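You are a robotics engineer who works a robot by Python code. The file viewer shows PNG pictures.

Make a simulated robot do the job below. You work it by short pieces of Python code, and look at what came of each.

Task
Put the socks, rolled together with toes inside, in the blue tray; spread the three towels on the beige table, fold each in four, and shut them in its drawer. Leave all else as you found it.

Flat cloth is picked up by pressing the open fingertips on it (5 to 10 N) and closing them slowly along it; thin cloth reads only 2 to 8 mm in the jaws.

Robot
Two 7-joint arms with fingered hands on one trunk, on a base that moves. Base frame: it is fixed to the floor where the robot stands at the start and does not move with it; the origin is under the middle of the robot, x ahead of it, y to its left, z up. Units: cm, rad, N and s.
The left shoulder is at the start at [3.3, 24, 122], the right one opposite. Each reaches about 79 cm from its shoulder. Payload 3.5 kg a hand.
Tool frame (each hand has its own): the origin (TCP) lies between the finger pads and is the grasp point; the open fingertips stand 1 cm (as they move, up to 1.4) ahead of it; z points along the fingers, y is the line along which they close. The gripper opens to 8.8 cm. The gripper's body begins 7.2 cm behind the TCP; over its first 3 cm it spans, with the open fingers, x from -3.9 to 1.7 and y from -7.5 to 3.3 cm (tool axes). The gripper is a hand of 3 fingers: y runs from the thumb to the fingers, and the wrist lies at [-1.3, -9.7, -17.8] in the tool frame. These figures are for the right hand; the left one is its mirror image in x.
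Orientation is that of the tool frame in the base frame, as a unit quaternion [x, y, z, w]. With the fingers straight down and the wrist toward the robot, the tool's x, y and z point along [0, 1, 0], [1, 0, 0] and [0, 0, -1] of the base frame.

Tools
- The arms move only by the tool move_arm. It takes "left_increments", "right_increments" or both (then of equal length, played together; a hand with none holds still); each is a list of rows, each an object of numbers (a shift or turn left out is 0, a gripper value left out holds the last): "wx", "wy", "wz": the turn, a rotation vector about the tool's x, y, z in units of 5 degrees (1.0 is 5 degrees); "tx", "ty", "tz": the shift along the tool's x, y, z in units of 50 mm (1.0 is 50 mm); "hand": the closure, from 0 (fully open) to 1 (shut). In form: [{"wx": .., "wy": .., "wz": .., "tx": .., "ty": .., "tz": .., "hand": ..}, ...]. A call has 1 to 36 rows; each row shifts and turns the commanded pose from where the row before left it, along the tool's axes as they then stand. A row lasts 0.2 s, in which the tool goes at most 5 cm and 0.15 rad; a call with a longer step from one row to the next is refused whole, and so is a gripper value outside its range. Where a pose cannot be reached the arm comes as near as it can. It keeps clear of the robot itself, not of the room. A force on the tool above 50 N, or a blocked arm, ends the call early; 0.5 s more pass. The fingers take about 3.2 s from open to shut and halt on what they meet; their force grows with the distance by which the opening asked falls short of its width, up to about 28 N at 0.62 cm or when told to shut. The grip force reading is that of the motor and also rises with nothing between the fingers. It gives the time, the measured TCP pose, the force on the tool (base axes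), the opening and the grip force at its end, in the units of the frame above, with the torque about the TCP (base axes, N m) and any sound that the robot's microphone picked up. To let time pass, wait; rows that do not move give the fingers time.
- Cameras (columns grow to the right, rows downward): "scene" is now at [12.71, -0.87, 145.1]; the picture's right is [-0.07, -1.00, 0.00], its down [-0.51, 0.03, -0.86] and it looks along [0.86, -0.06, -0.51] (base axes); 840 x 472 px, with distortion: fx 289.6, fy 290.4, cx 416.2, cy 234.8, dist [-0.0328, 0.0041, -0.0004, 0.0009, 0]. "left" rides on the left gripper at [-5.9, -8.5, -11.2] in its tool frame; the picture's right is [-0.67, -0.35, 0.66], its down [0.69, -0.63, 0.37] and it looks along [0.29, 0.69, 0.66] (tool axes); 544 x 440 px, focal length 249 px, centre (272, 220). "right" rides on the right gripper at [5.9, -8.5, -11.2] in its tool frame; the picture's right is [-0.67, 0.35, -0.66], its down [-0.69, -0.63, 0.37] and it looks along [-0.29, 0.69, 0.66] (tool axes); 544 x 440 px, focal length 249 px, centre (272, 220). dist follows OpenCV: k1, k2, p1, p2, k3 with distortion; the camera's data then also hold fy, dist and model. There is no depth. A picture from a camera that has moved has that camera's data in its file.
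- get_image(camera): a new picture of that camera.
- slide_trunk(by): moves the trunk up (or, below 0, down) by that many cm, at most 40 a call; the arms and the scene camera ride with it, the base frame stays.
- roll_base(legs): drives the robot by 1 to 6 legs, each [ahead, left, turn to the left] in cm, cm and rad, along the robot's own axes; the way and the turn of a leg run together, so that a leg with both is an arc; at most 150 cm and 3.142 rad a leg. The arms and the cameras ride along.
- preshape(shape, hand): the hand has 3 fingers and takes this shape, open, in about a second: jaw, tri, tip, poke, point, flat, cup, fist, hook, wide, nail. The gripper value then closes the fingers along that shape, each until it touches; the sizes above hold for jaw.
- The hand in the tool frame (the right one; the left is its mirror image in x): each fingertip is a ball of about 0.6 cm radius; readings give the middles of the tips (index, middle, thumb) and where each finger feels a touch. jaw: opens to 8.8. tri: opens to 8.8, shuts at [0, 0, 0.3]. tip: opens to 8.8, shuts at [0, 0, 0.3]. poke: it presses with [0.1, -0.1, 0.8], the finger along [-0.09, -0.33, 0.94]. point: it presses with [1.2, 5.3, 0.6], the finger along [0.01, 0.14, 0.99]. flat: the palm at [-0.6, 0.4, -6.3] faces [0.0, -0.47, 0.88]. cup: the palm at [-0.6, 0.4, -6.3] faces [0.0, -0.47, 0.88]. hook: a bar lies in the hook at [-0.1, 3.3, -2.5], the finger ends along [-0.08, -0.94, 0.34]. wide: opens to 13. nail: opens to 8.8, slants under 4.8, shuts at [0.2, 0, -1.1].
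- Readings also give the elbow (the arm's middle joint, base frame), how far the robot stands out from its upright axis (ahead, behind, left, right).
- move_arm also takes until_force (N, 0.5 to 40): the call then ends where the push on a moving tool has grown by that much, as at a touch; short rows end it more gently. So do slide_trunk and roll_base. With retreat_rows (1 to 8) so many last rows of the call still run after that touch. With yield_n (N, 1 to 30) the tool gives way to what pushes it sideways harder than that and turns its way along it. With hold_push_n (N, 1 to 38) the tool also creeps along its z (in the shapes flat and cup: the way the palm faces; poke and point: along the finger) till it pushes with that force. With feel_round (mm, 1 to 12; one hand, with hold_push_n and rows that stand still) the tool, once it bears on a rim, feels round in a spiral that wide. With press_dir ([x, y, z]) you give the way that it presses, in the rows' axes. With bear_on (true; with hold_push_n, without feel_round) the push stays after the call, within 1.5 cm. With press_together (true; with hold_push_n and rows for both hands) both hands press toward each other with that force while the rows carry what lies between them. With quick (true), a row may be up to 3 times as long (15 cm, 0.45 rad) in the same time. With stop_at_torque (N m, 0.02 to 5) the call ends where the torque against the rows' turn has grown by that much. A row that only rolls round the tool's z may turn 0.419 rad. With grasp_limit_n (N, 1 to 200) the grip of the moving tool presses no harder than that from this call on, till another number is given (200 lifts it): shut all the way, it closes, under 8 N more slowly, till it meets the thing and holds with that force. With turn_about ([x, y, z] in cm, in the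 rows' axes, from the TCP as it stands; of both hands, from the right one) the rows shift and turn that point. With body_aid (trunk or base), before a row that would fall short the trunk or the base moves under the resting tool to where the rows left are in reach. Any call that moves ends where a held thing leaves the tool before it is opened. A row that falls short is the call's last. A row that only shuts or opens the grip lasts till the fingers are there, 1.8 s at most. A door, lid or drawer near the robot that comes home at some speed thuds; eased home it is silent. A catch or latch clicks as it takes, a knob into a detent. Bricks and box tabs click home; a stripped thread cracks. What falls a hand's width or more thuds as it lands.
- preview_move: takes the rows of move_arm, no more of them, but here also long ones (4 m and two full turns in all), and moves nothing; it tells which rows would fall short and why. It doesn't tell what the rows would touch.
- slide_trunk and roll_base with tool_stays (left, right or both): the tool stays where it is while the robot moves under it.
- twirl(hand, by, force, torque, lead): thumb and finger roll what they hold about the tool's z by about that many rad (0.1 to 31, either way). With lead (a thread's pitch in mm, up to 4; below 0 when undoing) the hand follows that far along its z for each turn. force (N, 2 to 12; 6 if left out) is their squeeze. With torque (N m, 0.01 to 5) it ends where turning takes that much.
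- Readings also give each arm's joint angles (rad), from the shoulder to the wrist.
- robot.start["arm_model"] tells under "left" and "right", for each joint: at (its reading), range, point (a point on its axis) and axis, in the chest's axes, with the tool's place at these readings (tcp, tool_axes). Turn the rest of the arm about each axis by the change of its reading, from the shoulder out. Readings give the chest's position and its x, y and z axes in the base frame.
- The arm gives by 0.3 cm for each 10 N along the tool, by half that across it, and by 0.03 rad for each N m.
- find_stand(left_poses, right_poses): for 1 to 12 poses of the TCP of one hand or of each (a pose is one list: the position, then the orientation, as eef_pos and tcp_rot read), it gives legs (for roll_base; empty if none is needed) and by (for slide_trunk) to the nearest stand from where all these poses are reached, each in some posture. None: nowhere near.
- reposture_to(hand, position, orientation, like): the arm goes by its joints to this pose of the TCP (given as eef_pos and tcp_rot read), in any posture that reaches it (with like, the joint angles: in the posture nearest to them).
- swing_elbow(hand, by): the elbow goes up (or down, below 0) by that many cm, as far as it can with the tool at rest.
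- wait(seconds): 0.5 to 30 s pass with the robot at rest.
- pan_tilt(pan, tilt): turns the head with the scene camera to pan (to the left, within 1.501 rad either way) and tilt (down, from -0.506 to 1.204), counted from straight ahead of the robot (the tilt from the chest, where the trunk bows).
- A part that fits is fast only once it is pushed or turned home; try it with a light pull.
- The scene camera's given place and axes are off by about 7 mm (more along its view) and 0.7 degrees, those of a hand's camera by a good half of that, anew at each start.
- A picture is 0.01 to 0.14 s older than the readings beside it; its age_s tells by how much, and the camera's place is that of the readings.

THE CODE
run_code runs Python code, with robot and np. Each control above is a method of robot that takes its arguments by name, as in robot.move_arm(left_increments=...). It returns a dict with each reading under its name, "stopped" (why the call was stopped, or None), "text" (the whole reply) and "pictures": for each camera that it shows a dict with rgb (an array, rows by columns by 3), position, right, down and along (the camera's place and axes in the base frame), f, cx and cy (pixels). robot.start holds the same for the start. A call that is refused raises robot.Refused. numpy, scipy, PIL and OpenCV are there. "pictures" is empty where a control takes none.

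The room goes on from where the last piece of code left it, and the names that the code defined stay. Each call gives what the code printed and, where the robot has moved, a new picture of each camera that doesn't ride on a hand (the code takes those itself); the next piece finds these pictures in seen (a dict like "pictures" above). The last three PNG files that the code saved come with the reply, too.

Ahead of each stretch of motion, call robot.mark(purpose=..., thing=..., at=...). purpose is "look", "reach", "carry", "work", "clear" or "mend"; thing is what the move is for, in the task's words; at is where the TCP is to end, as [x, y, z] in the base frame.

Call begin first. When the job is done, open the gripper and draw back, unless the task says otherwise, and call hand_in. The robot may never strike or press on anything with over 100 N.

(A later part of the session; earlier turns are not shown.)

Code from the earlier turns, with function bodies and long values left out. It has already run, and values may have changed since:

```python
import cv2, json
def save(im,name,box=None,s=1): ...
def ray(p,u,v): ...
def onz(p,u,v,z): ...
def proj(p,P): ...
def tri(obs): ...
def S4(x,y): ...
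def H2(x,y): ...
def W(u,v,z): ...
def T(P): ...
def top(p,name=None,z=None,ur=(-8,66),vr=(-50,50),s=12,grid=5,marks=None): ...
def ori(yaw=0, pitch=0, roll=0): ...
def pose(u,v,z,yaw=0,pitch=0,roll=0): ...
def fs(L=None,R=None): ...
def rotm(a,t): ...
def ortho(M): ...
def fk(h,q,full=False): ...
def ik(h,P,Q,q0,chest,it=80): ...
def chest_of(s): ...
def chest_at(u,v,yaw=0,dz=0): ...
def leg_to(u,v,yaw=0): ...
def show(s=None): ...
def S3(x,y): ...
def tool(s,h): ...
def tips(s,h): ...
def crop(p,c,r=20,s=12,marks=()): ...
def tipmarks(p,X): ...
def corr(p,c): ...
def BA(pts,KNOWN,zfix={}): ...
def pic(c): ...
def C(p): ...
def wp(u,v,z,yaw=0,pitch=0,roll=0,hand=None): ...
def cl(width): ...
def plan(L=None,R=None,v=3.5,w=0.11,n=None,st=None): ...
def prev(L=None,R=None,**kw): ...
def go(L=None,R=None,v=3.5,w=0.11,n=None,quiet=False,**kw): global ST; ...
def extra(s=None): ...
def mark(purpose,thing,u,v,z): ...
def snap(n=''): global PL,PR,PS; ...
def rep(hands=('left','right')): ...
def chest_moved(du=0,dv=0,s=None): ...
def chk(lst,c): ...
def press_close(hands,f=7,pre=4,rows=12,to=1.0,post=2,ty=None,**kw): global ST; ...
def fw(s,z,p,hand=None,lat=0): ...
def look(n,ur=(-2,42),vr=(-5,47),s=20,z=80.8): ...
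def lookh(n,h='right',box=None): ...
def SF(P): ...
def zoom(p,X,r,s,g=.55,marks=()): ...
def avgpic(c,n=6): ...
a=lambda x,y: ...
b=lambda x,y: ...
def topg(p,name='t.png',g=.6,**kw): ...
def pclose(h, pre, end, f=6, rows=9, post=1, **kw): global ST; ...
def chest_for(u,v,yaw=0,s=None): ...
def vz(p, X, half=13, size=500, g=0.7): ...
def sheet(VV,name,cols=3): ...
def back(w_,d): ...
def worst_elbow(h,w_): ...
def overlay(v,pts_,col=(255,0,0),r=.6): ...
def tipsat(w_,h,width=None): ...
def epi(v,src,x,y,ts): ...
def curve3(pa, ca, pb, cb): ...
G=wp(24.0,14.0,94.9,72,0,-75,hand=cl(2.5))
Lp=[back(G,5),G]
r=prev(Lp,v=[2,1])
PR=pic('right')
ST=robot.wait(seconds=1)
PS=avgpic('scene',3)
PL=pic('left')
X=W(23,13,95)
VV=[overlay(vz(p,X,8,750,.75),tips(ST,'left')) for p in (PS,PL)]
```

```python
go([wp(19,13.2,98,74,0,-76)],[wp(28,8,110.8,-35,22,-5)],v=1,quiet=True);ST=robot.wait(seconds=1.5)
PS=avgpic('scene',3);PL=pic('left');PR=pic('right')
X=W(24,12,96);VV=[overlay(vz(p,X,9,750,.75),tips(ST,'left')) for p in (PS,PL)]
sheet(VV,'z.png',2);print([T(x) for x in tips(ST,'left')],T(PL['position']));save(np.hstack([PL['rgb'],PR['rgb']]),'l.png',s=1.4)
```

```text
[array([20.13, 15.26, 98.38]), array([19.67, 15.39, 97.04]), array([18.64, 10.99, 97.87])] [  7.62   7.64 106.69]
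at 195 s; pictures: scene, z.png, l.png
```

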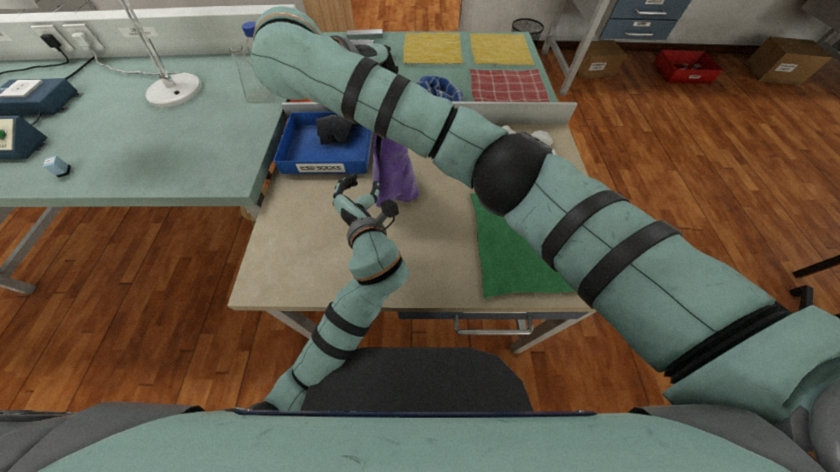

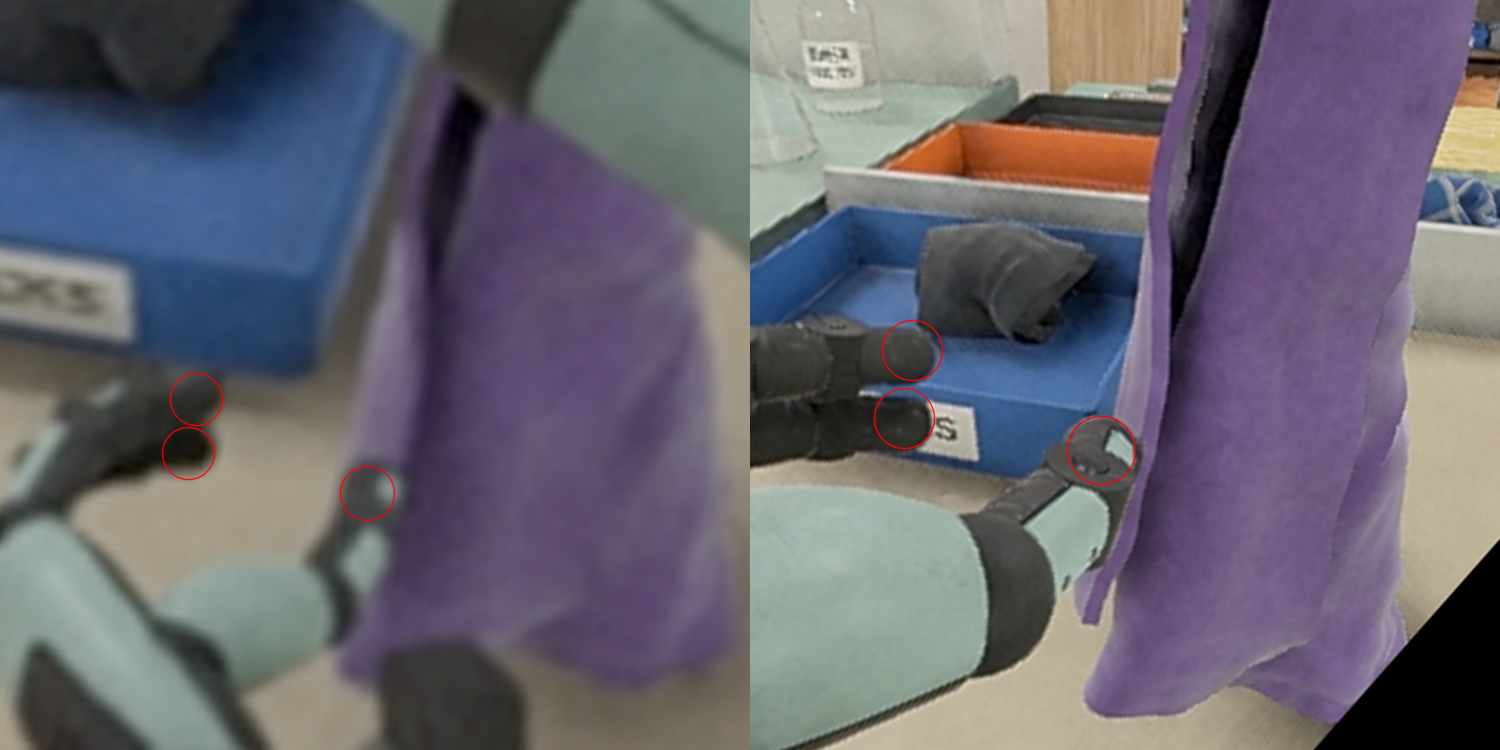

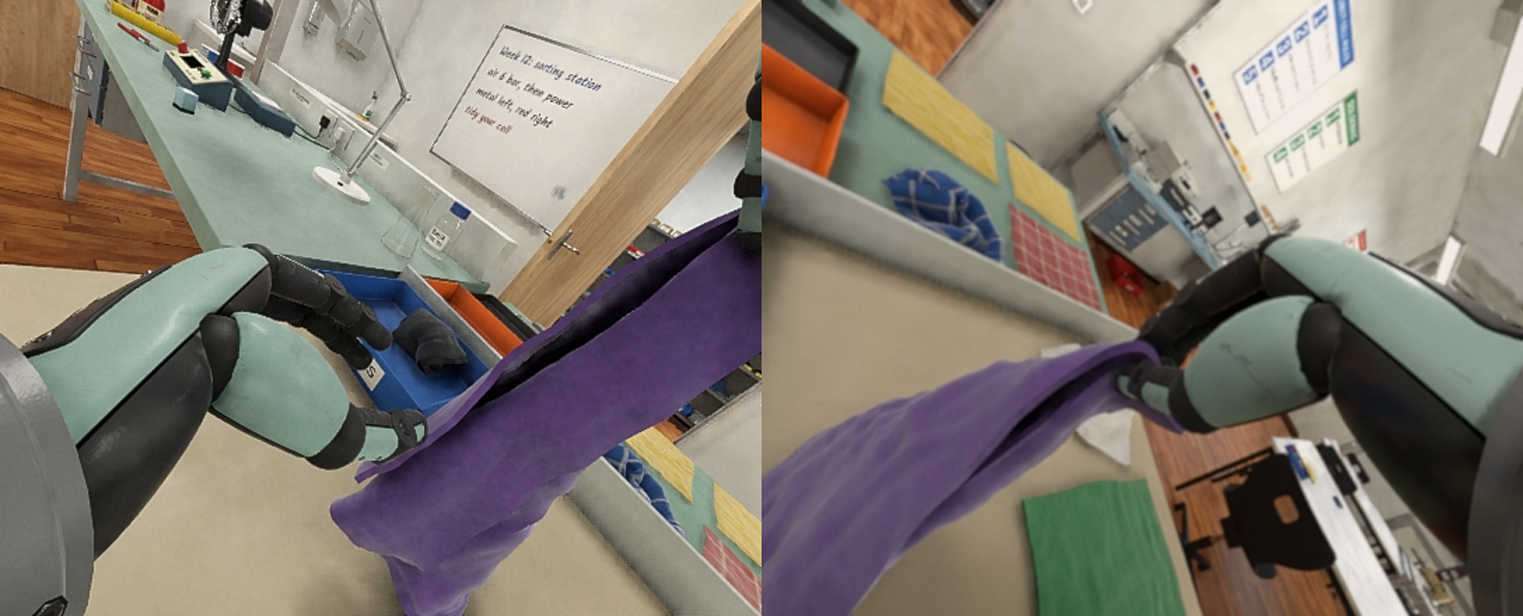

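```python
VR=vz(PR,W(24,11,98),9,750,.75)
def epi(v,src,x,y,ts,col=(255,0,0)):
    r_=ray(src,x,y)
    for t in ts:
        c=proj(v,src['position']+r_*t)[0];cv2.circle(v['rgb'],(int(c[0]),int(c[1])),1,col,-1)
cl_=[(428,100),(410,200),(412,290),(405,420),(380,520),(341,622)]
for x,y in cl_: epi(VR,VV[1],x,y,np.arange(15,30,1.))
sheet([VR],'z.png',1)
cr=[((x-762)/1.4,y/1.4) for x,y in[(1150,345),(1080,372),(1000,422),(958,475),(900,545),(850,605)]]
E=curve3(VV[1],cl_,PR,cr)
print();E2=curve3(VV[1],cl_,VV[0],[(452,90),(420,190),(425,270),(418,380),(400,480),(360,600)])
```

```text
[ 26.21  11.35 101.97] 1.0
[25.3  11.52 99.95] 0.8
[24.8  11.31 97.95] 0.3
[23.85 11.19 94.92] 0.7
[23.48 11.   92.56] 68.8
[22.84 10.96 90.49] 161.8

[ 23.76  10.87 102.58] 0.0
[ 16.38   9.56 103.35] 0.1
[ 18.45   9.95 101.18] 0.0
[21.64 10.71 96.52] 0.0
[21.1 11.1 94.1] 0.8
[19.8  11.54 92.37] 22.9
at 195 s; pictures: z.png
```

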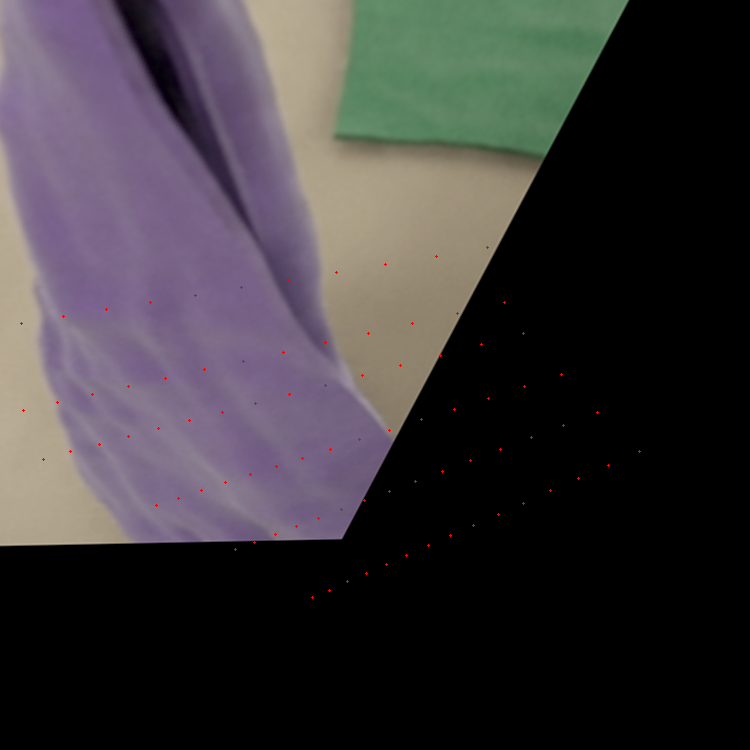

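```python
G=wp(24.6,11.8,92.3,80,0,-76,hand=cl(3.1))
Lp=[back(G,4.5),G]
r=prev(Lp,v=[1.5,1]);print(worst_elbow('left',G))
if 'fall short' not in r['text']:
    mark('reach','purple towel',24.6,11.8,92.3)
    go(Lp,v=[1.5,1])
    PS=pic('scene');PL=pic('left')
    X=W(24,11.5,92.5);VV=[overlay(vz(p,X,7,750,.75),tips(ST,'left')) for p in (PS,PL)]
    sheet(VV,'z.png',2)
```

```text
8 rows: left hand would fall short: row 6, 7, 8 (row 6: the arm would meet the robot's body; short by 0.3 cm and 0.0 rad; another posture of the arm reaches the last pose; with body_aid the robot looks for a place from which the rows are in reach)
left fingertips at the last pose, as now bent (base frame): [[101.6, 1.5, 92.7], [101.2, 1.7, 91.4], [99.5, -2.5, 92.3]]
('wrist', array([ 5.6 ,  5.3 , 95.34]), 'd', np.float64(45.6), 'low elbow', array([-18.58,  22.82,  92.44]))
at 195 s; pictures: scene
```

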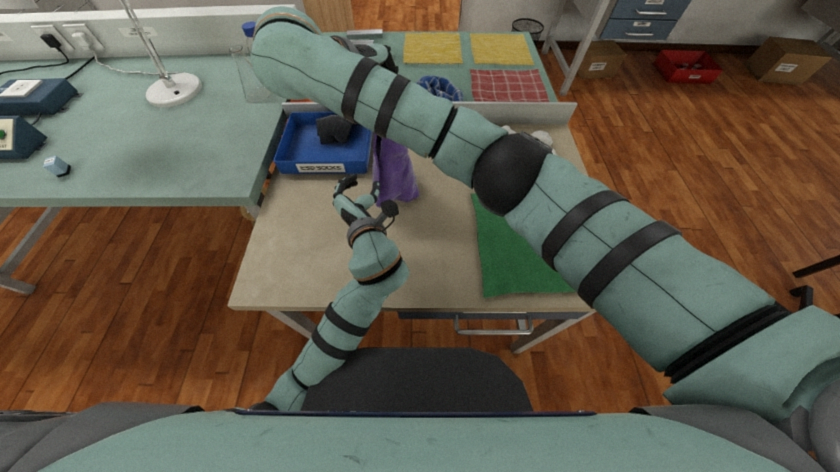

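```python
G=wp(24.7,11.7,92.3,73,0,-74,hand=cl(3.1))
Lp=[back(G,4.5),G]
r=prev(Lp,v=[1.5,1])
if 'fall short' in r['text']:
    ST=robot.swing_elbow(hand='left',by=4);show();r=prev(Lp,v=[1.5,1])
if 'fall short' not in r['text']:
    mark('reach','purple towel',24.7,11.7,92.3)
    go(Lp,v=[1.5,1])
    PS=pic('scene');PL=pic('left')
    X=W(24,11.5,92.5);VV=[overlay(vz(p,X,7,750,.75),tips(ST,'left')) for p in (PS,PL)]
    sheet(VV,'z.png',2)
```

```text
8 rows: every row is in reach
left fingertips at the last pose, as now bent (base frame): [[101.9, 1.2, 92.7], [101.5, 1.4, 91.4], [99.3, -2.5, 92.3]]
rows 8 t 197.5 stopped None
  left [24.72 11.69 92.38] err 0.08 0.5 F [-1.2, 1.9, -1.6] w 3.0 gf 0.1 elb [-17.85  24.62  92.2 ]
  > left joints allow a turn about the tool's z of: [4.189, -0.175]
at 198 s; pictures: scene, z.png
```

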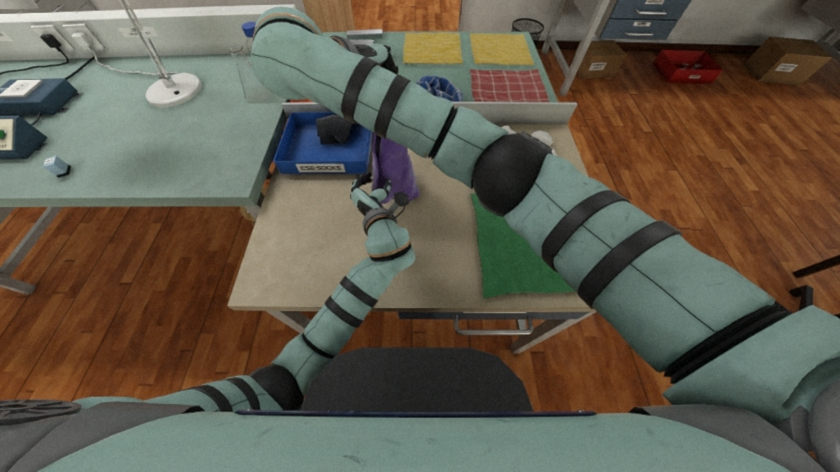

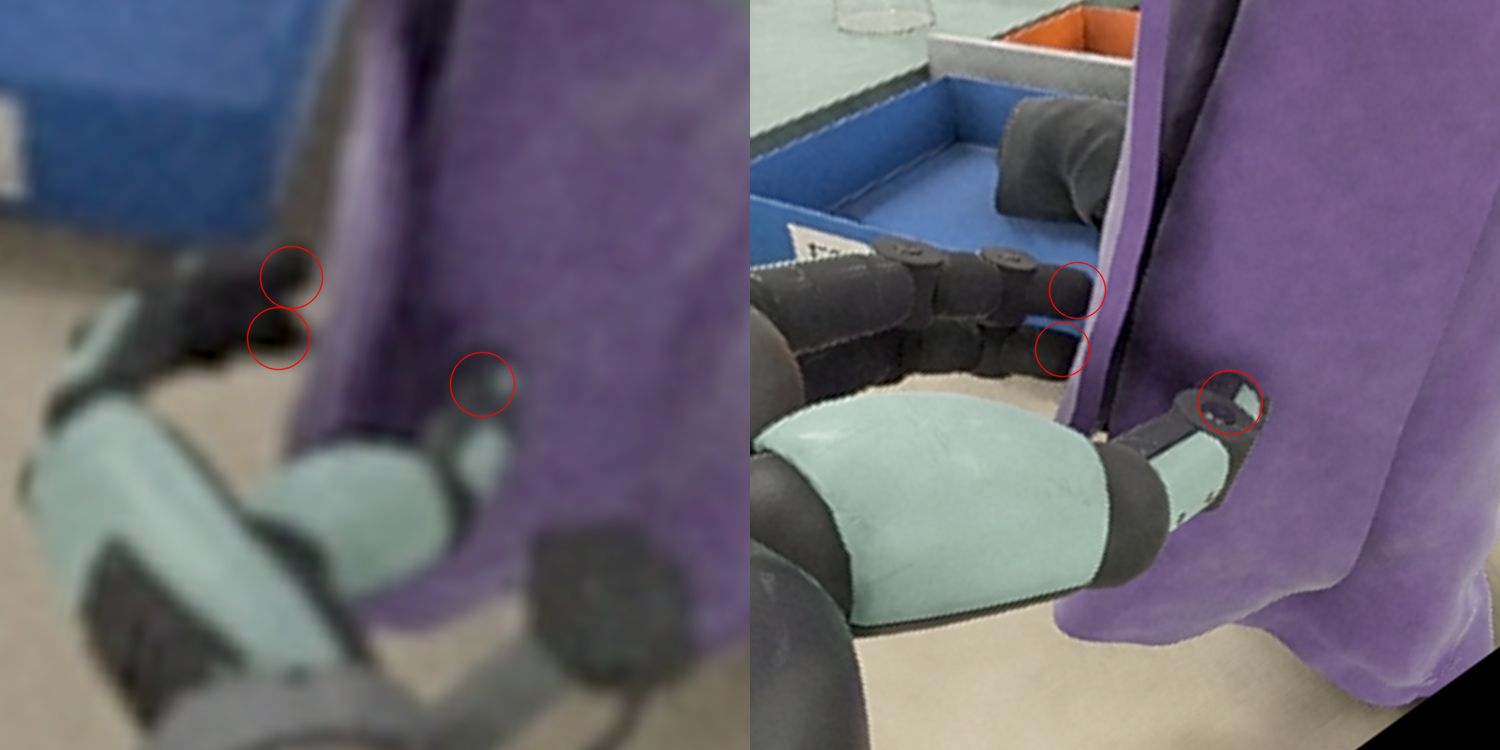

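```python
go([wp(24.6,12.9,92.2,73,0,-74,hand=1.0),(None,None,None)],n=[7,1],quiet=True);rep()
PS=pic('scene');PL=pic('left')
X=W(24,12.5,92.5);VV=[overlay(vz(p,X,7,750,.75),tips(ST,'left')) for p in (PS,PL)]
sheet(VV,'z.png',2)
```

```text
t 200.6 stopped None
  left [24.64 12.87 92.16] F [-0.4, 0.2, -2.4] w 0.57 gf 28.2 tips [[-0.54, 0.87, 0.28], [0.9, 0.59, 0.18], [-0.12, -0.53, 0.12]]
  right [ 27.95   8.04 110.79] F [-0.8, 2.8, 0.0] w 0.19 gf 28.0 tips [[0.48, 0.79, 0.21], [-0.65, 0.07, 0.15], [0.27, -0.48, 0.11]]
  > left joints allow a turn about the tool's z of: [4.363, -0.349]
at 201 s; pictures: scene, z.png
```

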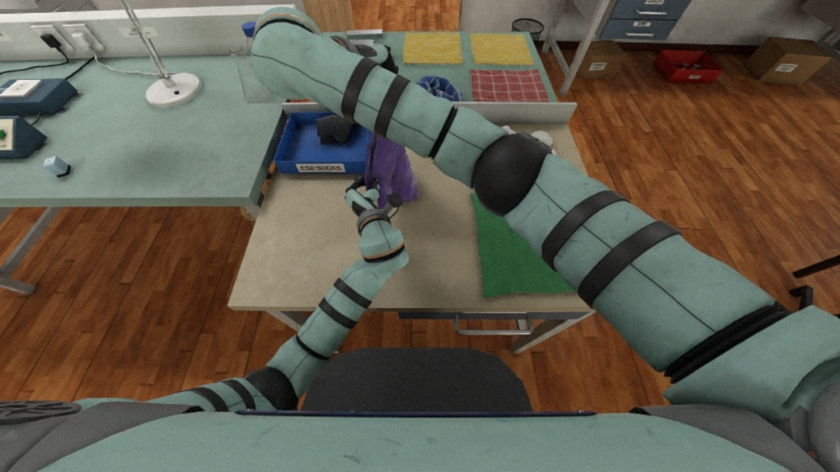

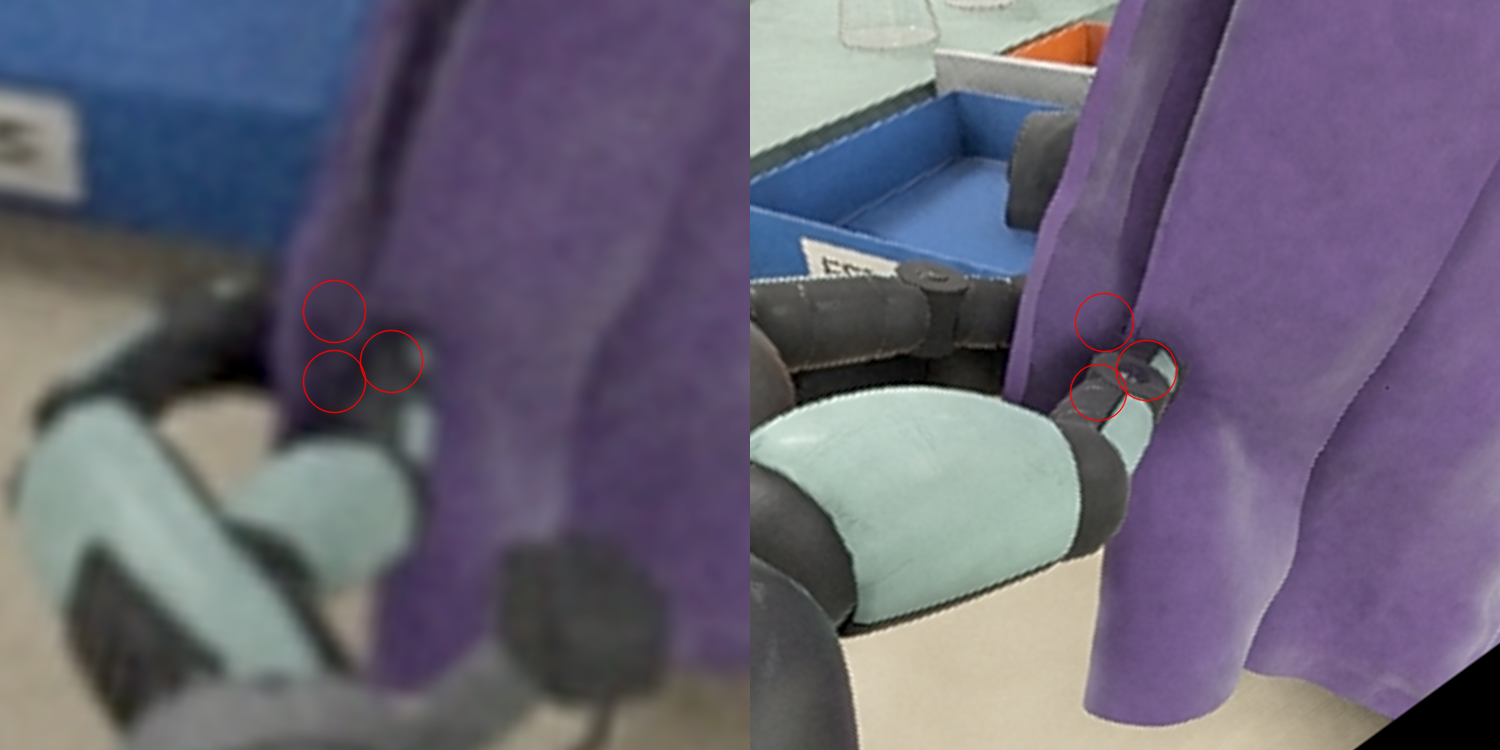

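```python
mark('work','purple towel',22,20,97)
Lp=[wp(22,19,96,58,0,-66)]
r=prev(Lp,v=1.5)
if 'fall short' not in r['text']:
    go(Lp,v=1.5);snap('b5');save(np.hstack([PL['rgb'],PR['rgb']]),'l.png',s=1.4)
```

```text
6 rows: every row is in reach
left fingertips at the last pose, as now bent (base frame): [[100.5, 7.7, 96.4], [99.9, 8.0, 95.3], [99.2, 6.9, 96.2]]
rows 6 t 202.4 stopped None
  left [21.88 19.02 96.09] err 0.15 0.7 F [1.2, 0.2, -3.5] w 0.3 gf 27.5 elb [-20.06  34.69  92.7 ]
  > left joints allow a turn about the tool's z of: [5.236, -0.698]
at 203 s; pictures: scene, l.png
```

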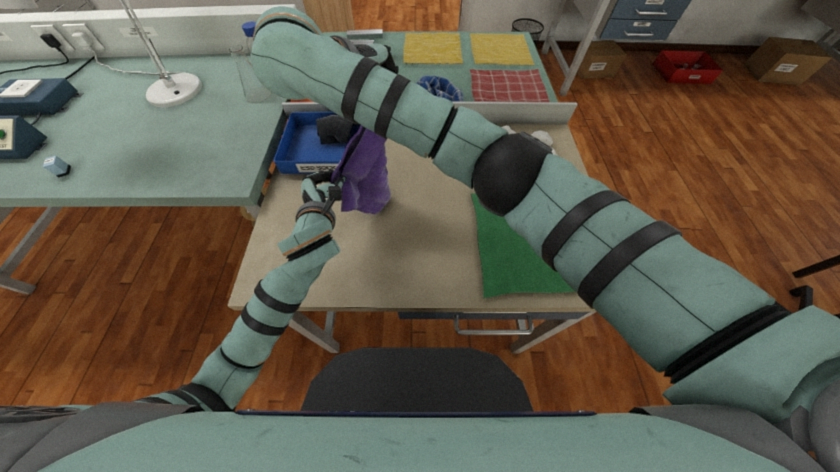

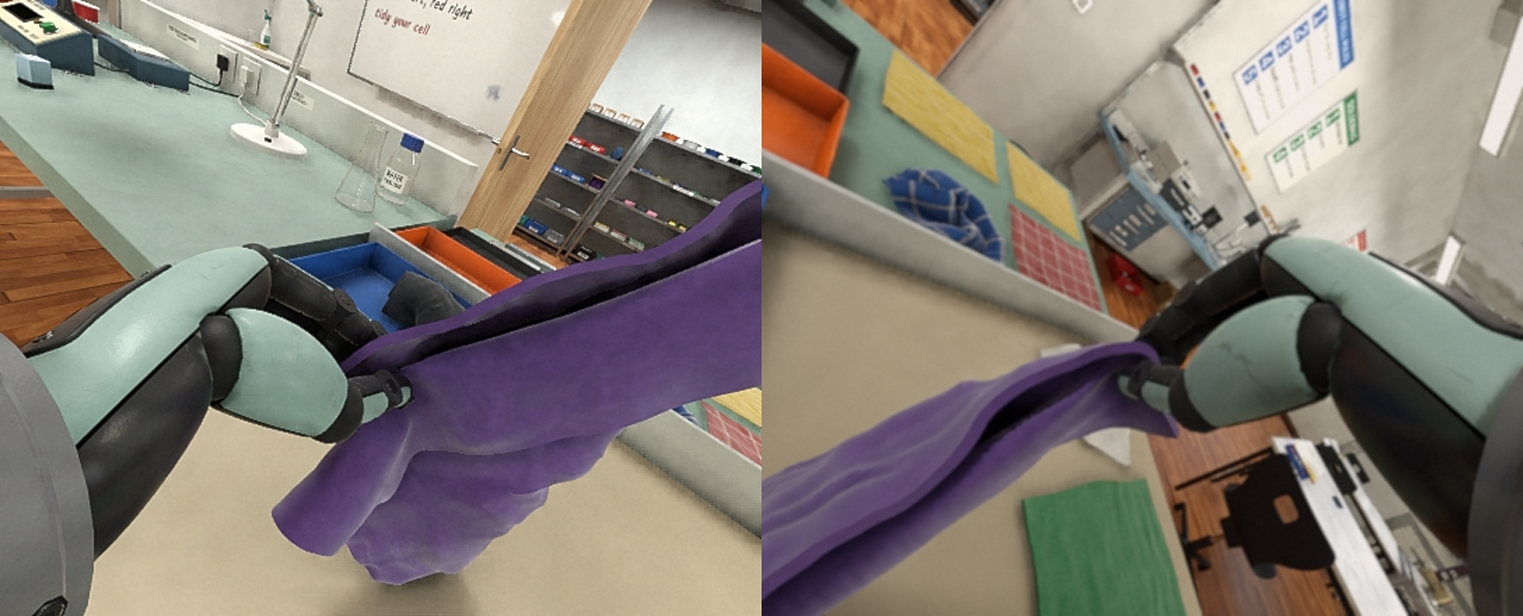

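```python
mark('mend','purple towel',24.5,16.3,93)
G=wp(25.4,16.2,92.9,73,0,-74)
Lp=[G,(G[0],G[1],cl(2.2)),back(G,1.0)]
r=prev(Lp,n=[4,4,2])
if 'fall short' not in r['text']:
    go(Lp,n=[4,4,2]);PS=pic('scene');PL=pic('left')
    X=W(24,15,93);VV=[overlay(vz(p,X,7,750,.75),tips(ST,'left')) for p in (PS,PL)]
    sheet(VV,'z.png',2)
```

```text
10 rows: every row is in reach
left fingertips at the last pose, as now bent (base frame): [[102.2, 4.7, 93.6], [101.6, 4.7, 92.3], [101.2, 3.6, 93.3]]
rows 10 t 205.7 stopped None
  left [24.47 16.5  93.15] err 0.03 0.3 F [0.5, 0.3, -1.2] w 1.98 gf 0.1 elb [-19.18  27.26  91.8 ]
  > left joints allow a turn about the tool's z of: [4.712, -0.349]
at 206 s; pictures: scene, z.png
```

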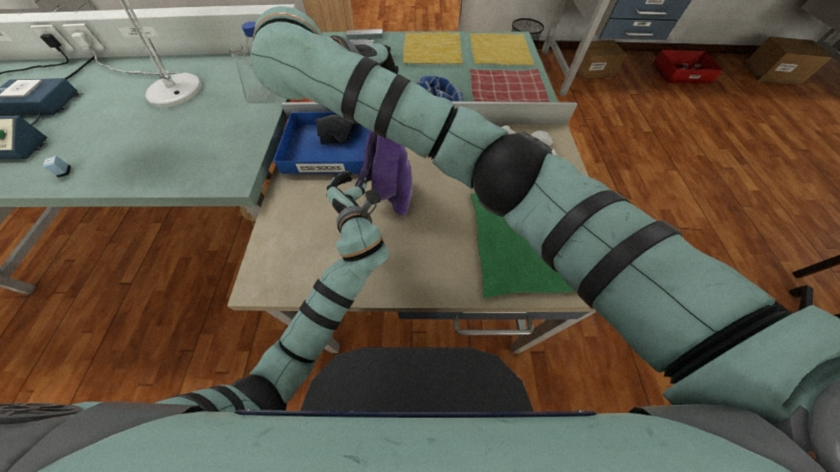

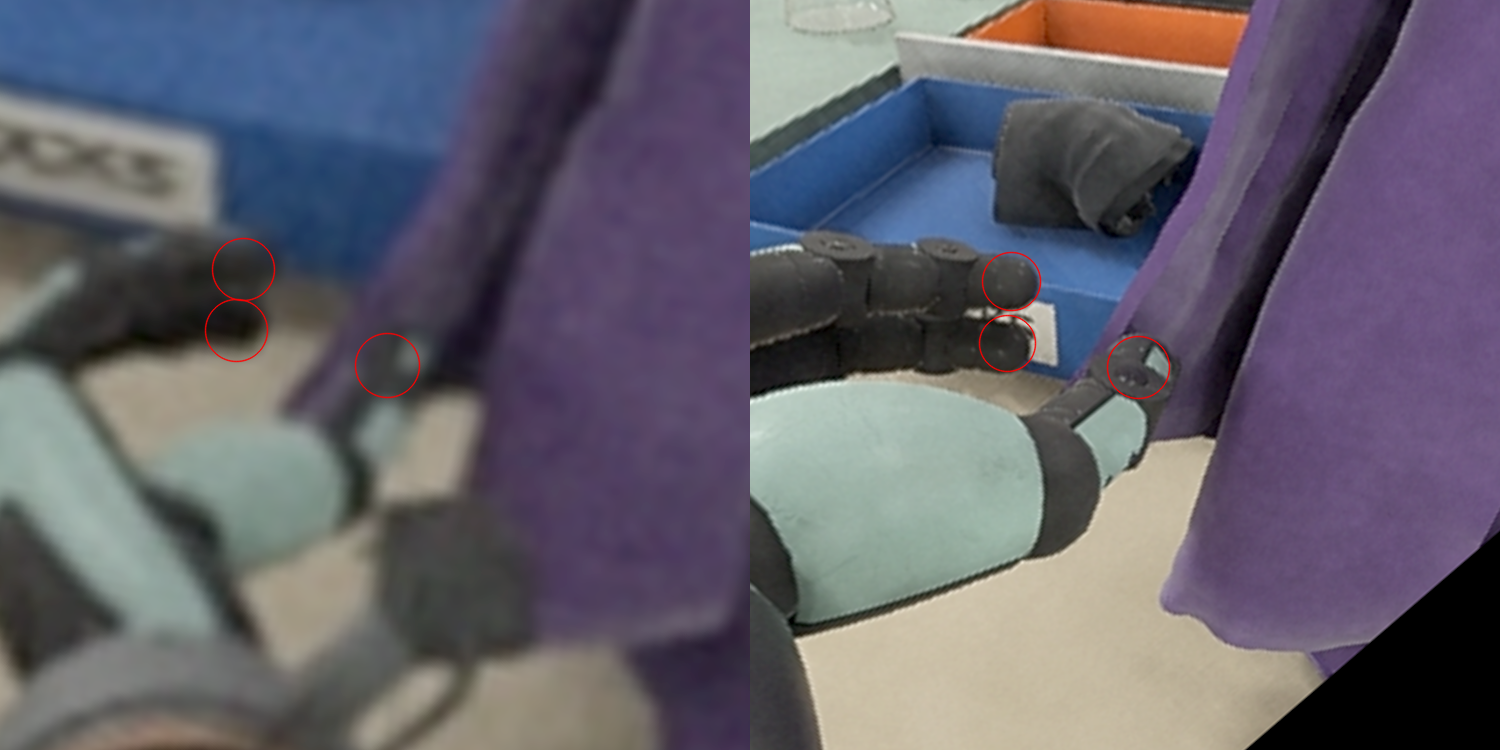

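```python
go([wp(25.2,15.5,92.9,73,0,-74,hand=1.0),(None,None,None)],n=[5,1],quiet=True);rep(['left'])
PS=pic('scene');PL=pic('left')
X=W(24,15,93);VV=[overlay(vz(p,X,7,750,.75),tips(ST,'left')) for p in (PS,PL)]
sheet(VV,'z.png',2)
print('pinch distance',np.linalg.norm(np.array(ST['left_eef_pos'])-ST['right_eef_pos']))
```

```text
t 208.5 stopped None
  left [25.21 15.48 92.87] F [-0.5, 2.3, 0.9] w 0.3 gf 27.8 tips [[-0.64, 0.51, 0.19], [0.77, 0.35, 0.17], [-0.09, -0.13, -0.01]]
  > left joints allow a turn about the tool's z of: [5.236, -0.349]
pinch distance 19.607559766579826
at 209 s; pictures: scene, z.png
```

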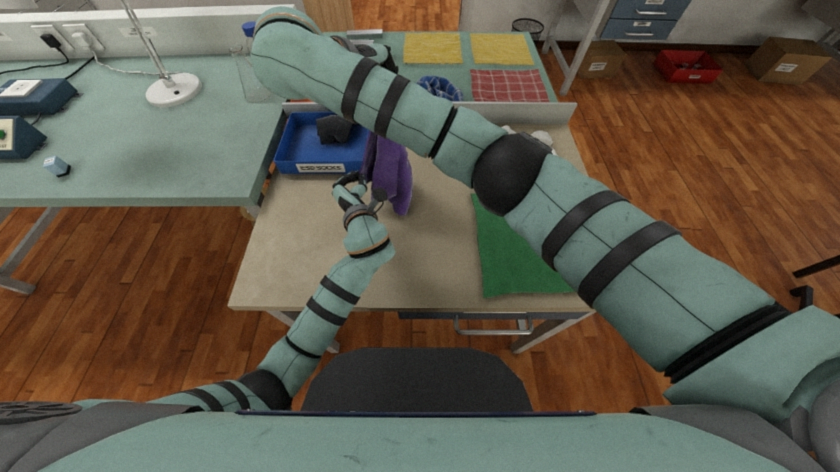

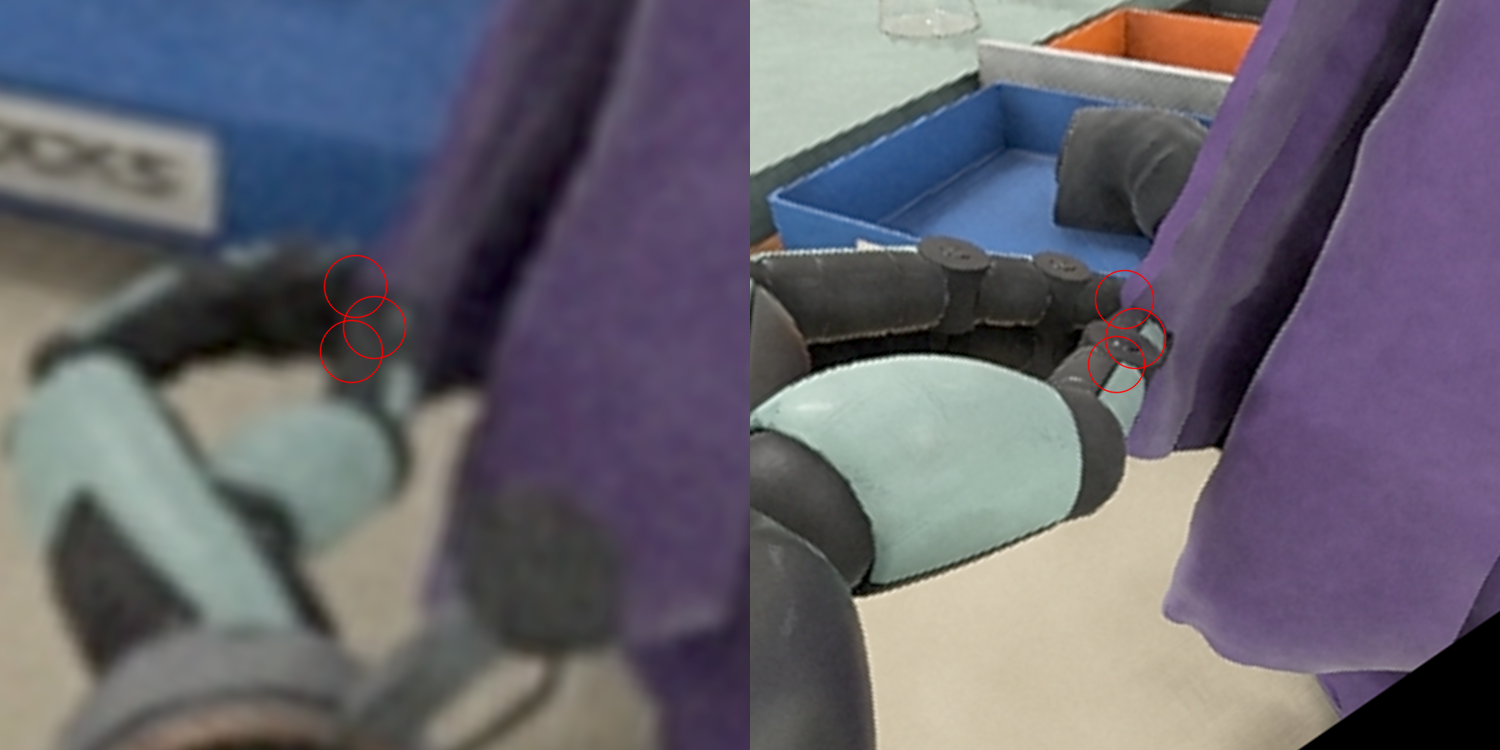

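```python
mark('work','purple towel',24,23,111)
Lp=[wp(24,18,98,50,5,-60),wp(24,21.5,105,22,17,-38),wp(24,23,111,0,25,-18)]
Rp=[wp(27,6,111.5,-25,23,0),wp(25.5,4.3,111.5,-12,24,9),wp(24,4,111,0,25,18)]
out,tr=plan(Lp,Rp);print(np.linalg.norm(tr['left'][0]-tr['right'][0],axis=1))
r=prev(Lp,Rp)
if 'fall short' not in r['text']:
    go(Lp,Rp);snap('b6');save(np.hstack([PL['rgb'],PR['rgb']]),'l.png',s=1.4);sheet([vz(PS,W(24,13,98),22,750)],'z.png',1)
```

```text
[19.61 19.47 19.11 18.8  18.5  18.2  18.07 18.12 18.26 18.4  18.46 18.54 18.68 18.91 19.  ]
14 rows: every row is in reach
left fingertips at the last pose, as now bent (base frame): [[103.0, 10.0, 111.1], [103.3, 11.3, 110.8], [102.4, 10.7, 111.0]]
right fingertips at the last pose, as now bent (base frame): [[98.5, -7.3, 111.2], [97.8, -8.2, 110.7], [97.2, -7.3, 110.8]]
rows 14 t 212.4 stopped None
  left [ 24.04  23.08 111.01] err 0.09 0.1 F [0.4, -1.9, -1.9] w 0.04 gf 28.1 elb [ -8.51  50.98 111.9 ]
  right [ 24.03   3.96 111.03] err 0.06 0.1 F [-3.3, 2.5, 2.2] w 0.11 gf 27.5 elb [  4.38 -30.28 114.4 ]
  > left joints allow a turn about the tool's z of: [5.061, -1.047]
  > right joints allow a turn about the tool's z of: [0.873, -1.047]
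at 213 s; pictures: scene, l.png, z.png
```

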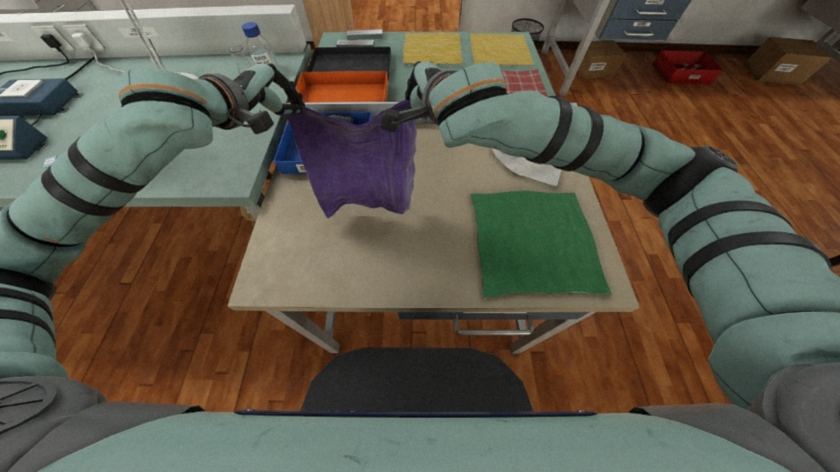

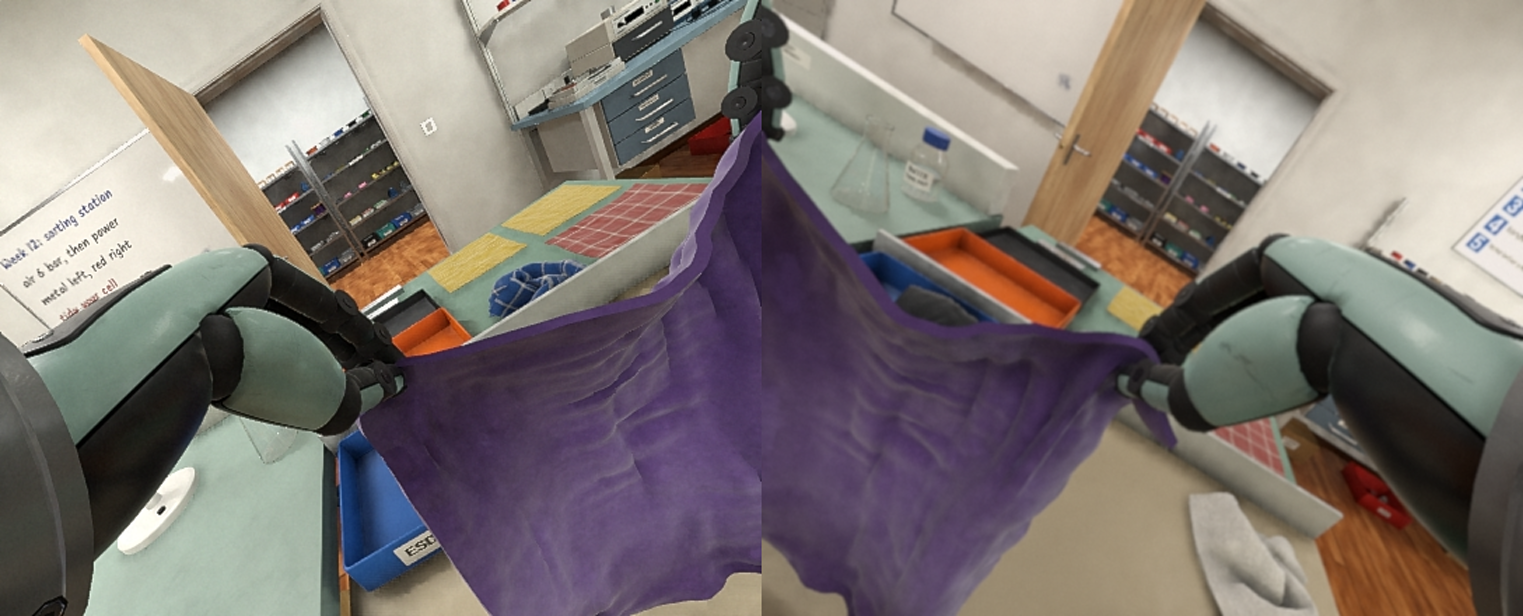

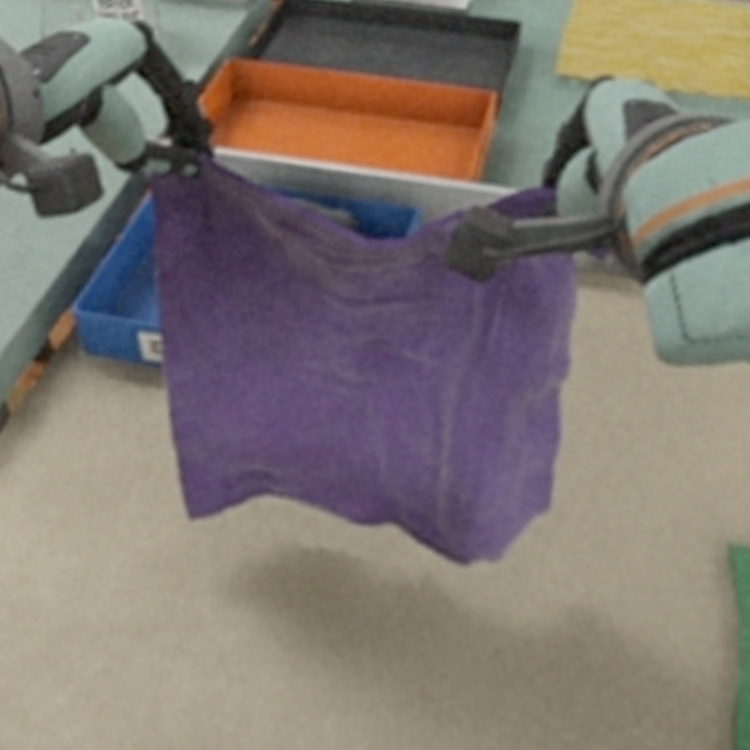

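```python
mark('carry','purple towel',24,41,111)
Lp=[wp(23,23.8,111,0,25,-26)];Rp=[wp(23,3.6,111,0,25,-6)]
r=prev(Lp,Rp,w=.09)
if 'fall short' not in r['text']:
    go(Lp,Rp,w=.09)
    ST=robot.roll_base(legs=[leg_to(-28.5,20,0)]);show();extra()
    ST=robot.wait(seconds=1)
    snap('b7');save(np.hstack([PL['rgb'],PR['rgb']]),'l.png',s=1.4);sheet([vz(PS,W(24,30,98),22,750)],'z.png',1)
```

```text
5 rows: every row is in reach
left fingertips at the last pose, as now bent (base frame): [[102.1, 10.9, 111.2], [102.3, 12.0, 110.7], [101.5, 11.6, 111.0]]
right fingertips at the last pose, as now bent (base frame): [[97.5, -7.5, 111.0], [96.6, -8.3, 110.9], [96.2, -7.3, 110.6]]
rows 5 t 214.5 stopped None
  left [ 22.98  23.76 110.96] err 0.06 0.1 F [0.2, -1.5, -1.1] w 0.04 gf 27.8 elb [-11.16  52.33 111.5 ]
  right [ 22.94   3.65 110.95] err 0.09 0.3 F [-1.1, 0.4, 2.1] w 0.11 gf 28.2 elb [  6.24 -23.77 115.8 ]
  > left joints allow a turn about the tool's z of: [0.524, -1.047]
  > right joints allow a turn about the tool's z of: [0.175, -5.76]
t 216.5 stopped None
left T [ 22.71  40.49 110.9 ] F [-0.3, -0.1, -1.1] w 0.04 gf 27.7 q [0.56, 1.124, -0.305, 2.194, 1.045, -1.08, 1.368] elb [-11.48  68.82 111.5 ]
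right T [ 22.64  20.37 110.98] F [0.0, 2.4, 3.0] w 0.11 gf 28.1 q [1.335, 0.431, -1.016, 1.923, 1.147, -2.377, 2.194] elb [  5.89  -7.18 115.9 ]
base [-28.51  19.84] 0.2 out [54.0, 26.0, 57.0, 32.0] chest [-29.05  19.87 121.7 ] [0.9625, -0.261, -0.0737]
at 218 s; pictures: scene, l.png, z.png
```

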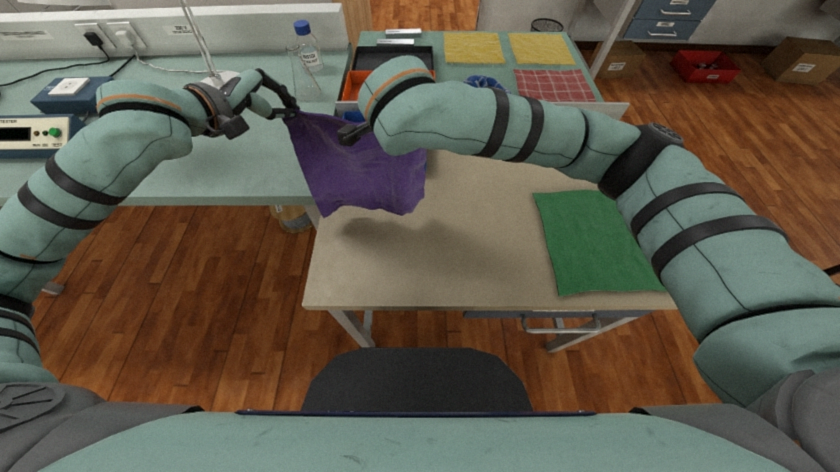

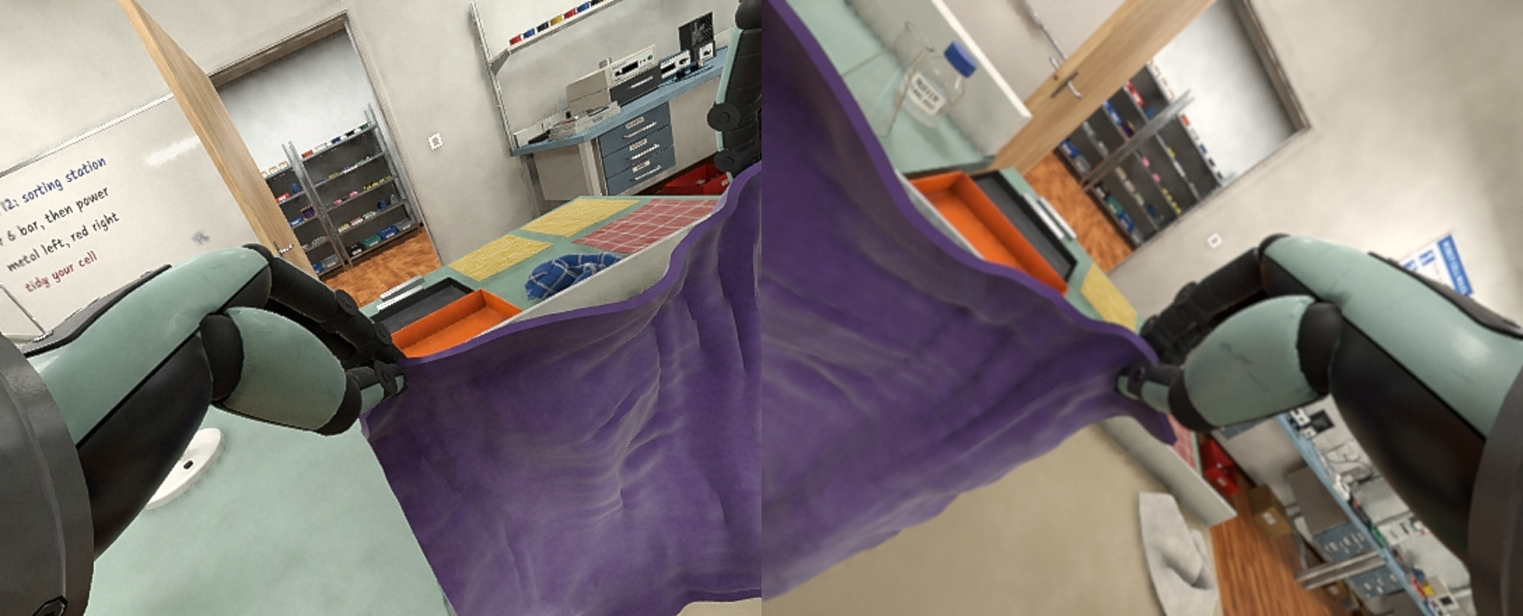

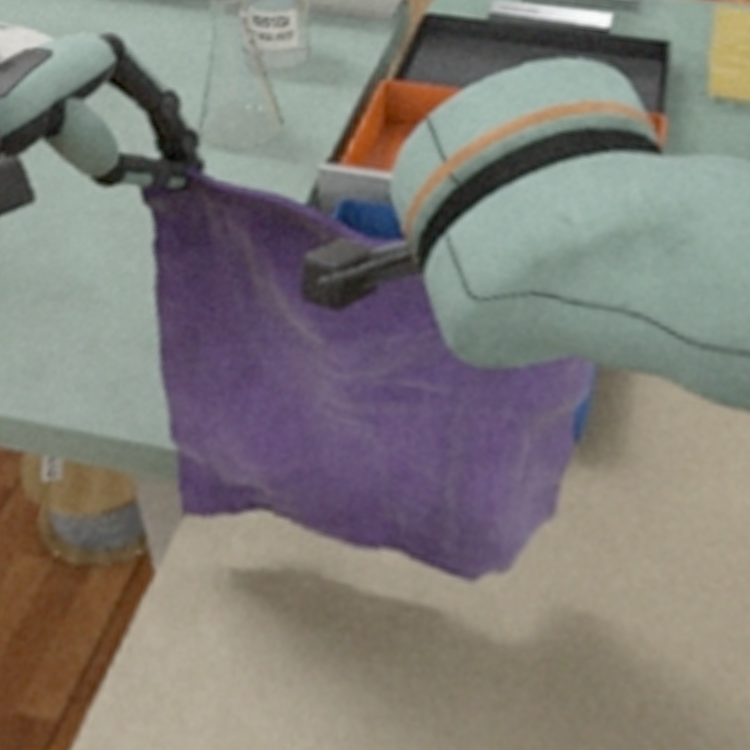

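```python
seq=[(32,109.5,25),(30,105.3,25),(22,99.5,22),(13,91.5,16),(7.5,85.3,10),(4.5,82,8)]
Lp=[wp(u,41.0,z,0,p,-26) for u,z,p in seq];Rp=[wp(u,20.4,z,0,p,r_) for (u,z,p),r_ in zip(seq,[-3,0,4,8,10,10])]
v=[2.5,2,2.5,2.5,2,1.3]
r=prev(Lp,Rp,v=v)
if 'fall short' not in r['text']:
    mark('work','purple towel',4.5,41,82)
    go(Lp,Rp,v=v);look('b8',ur=(-3,42),vr=(5,50),s=20,z=80.5)
```

```text
23 rows: every row is in reach
left fingertips at the last pose, as now bent (base frame): [[88.8, 32.4, 82.1], [88.9, 33.6, 81.6], [88.2, 33.1, 82.1]]
right fingertips at the last pose, as now bent (base frame): [[84.0, 13.8, 81.9], [83.2, 12.9, 81.7], [82.7, 13.9, 81.8]]
rows 23 t 224.8 stopped None
  left [ 4.46 40.97 81.97] err 0.06 0.3 F [0.0, -2.9, 0.9] w 0.04 gf 28.1 elb [-30.32  66.1  101.9 ]
  right [ 4.49 20.43 82.05] err 0.06 0.2 F [-2.5, 2.0, 0.5] w 0.11 gf 28.1 elb [ -5.19 -12.56  99.7 ]
  > left joints allow a turn about the tool's z of: [4.887, -1.396]
  > right joints allow a turn about the tool's z of: [1.047, -4.189]
at 225 s; pictures: scene, l.png, t.png
```

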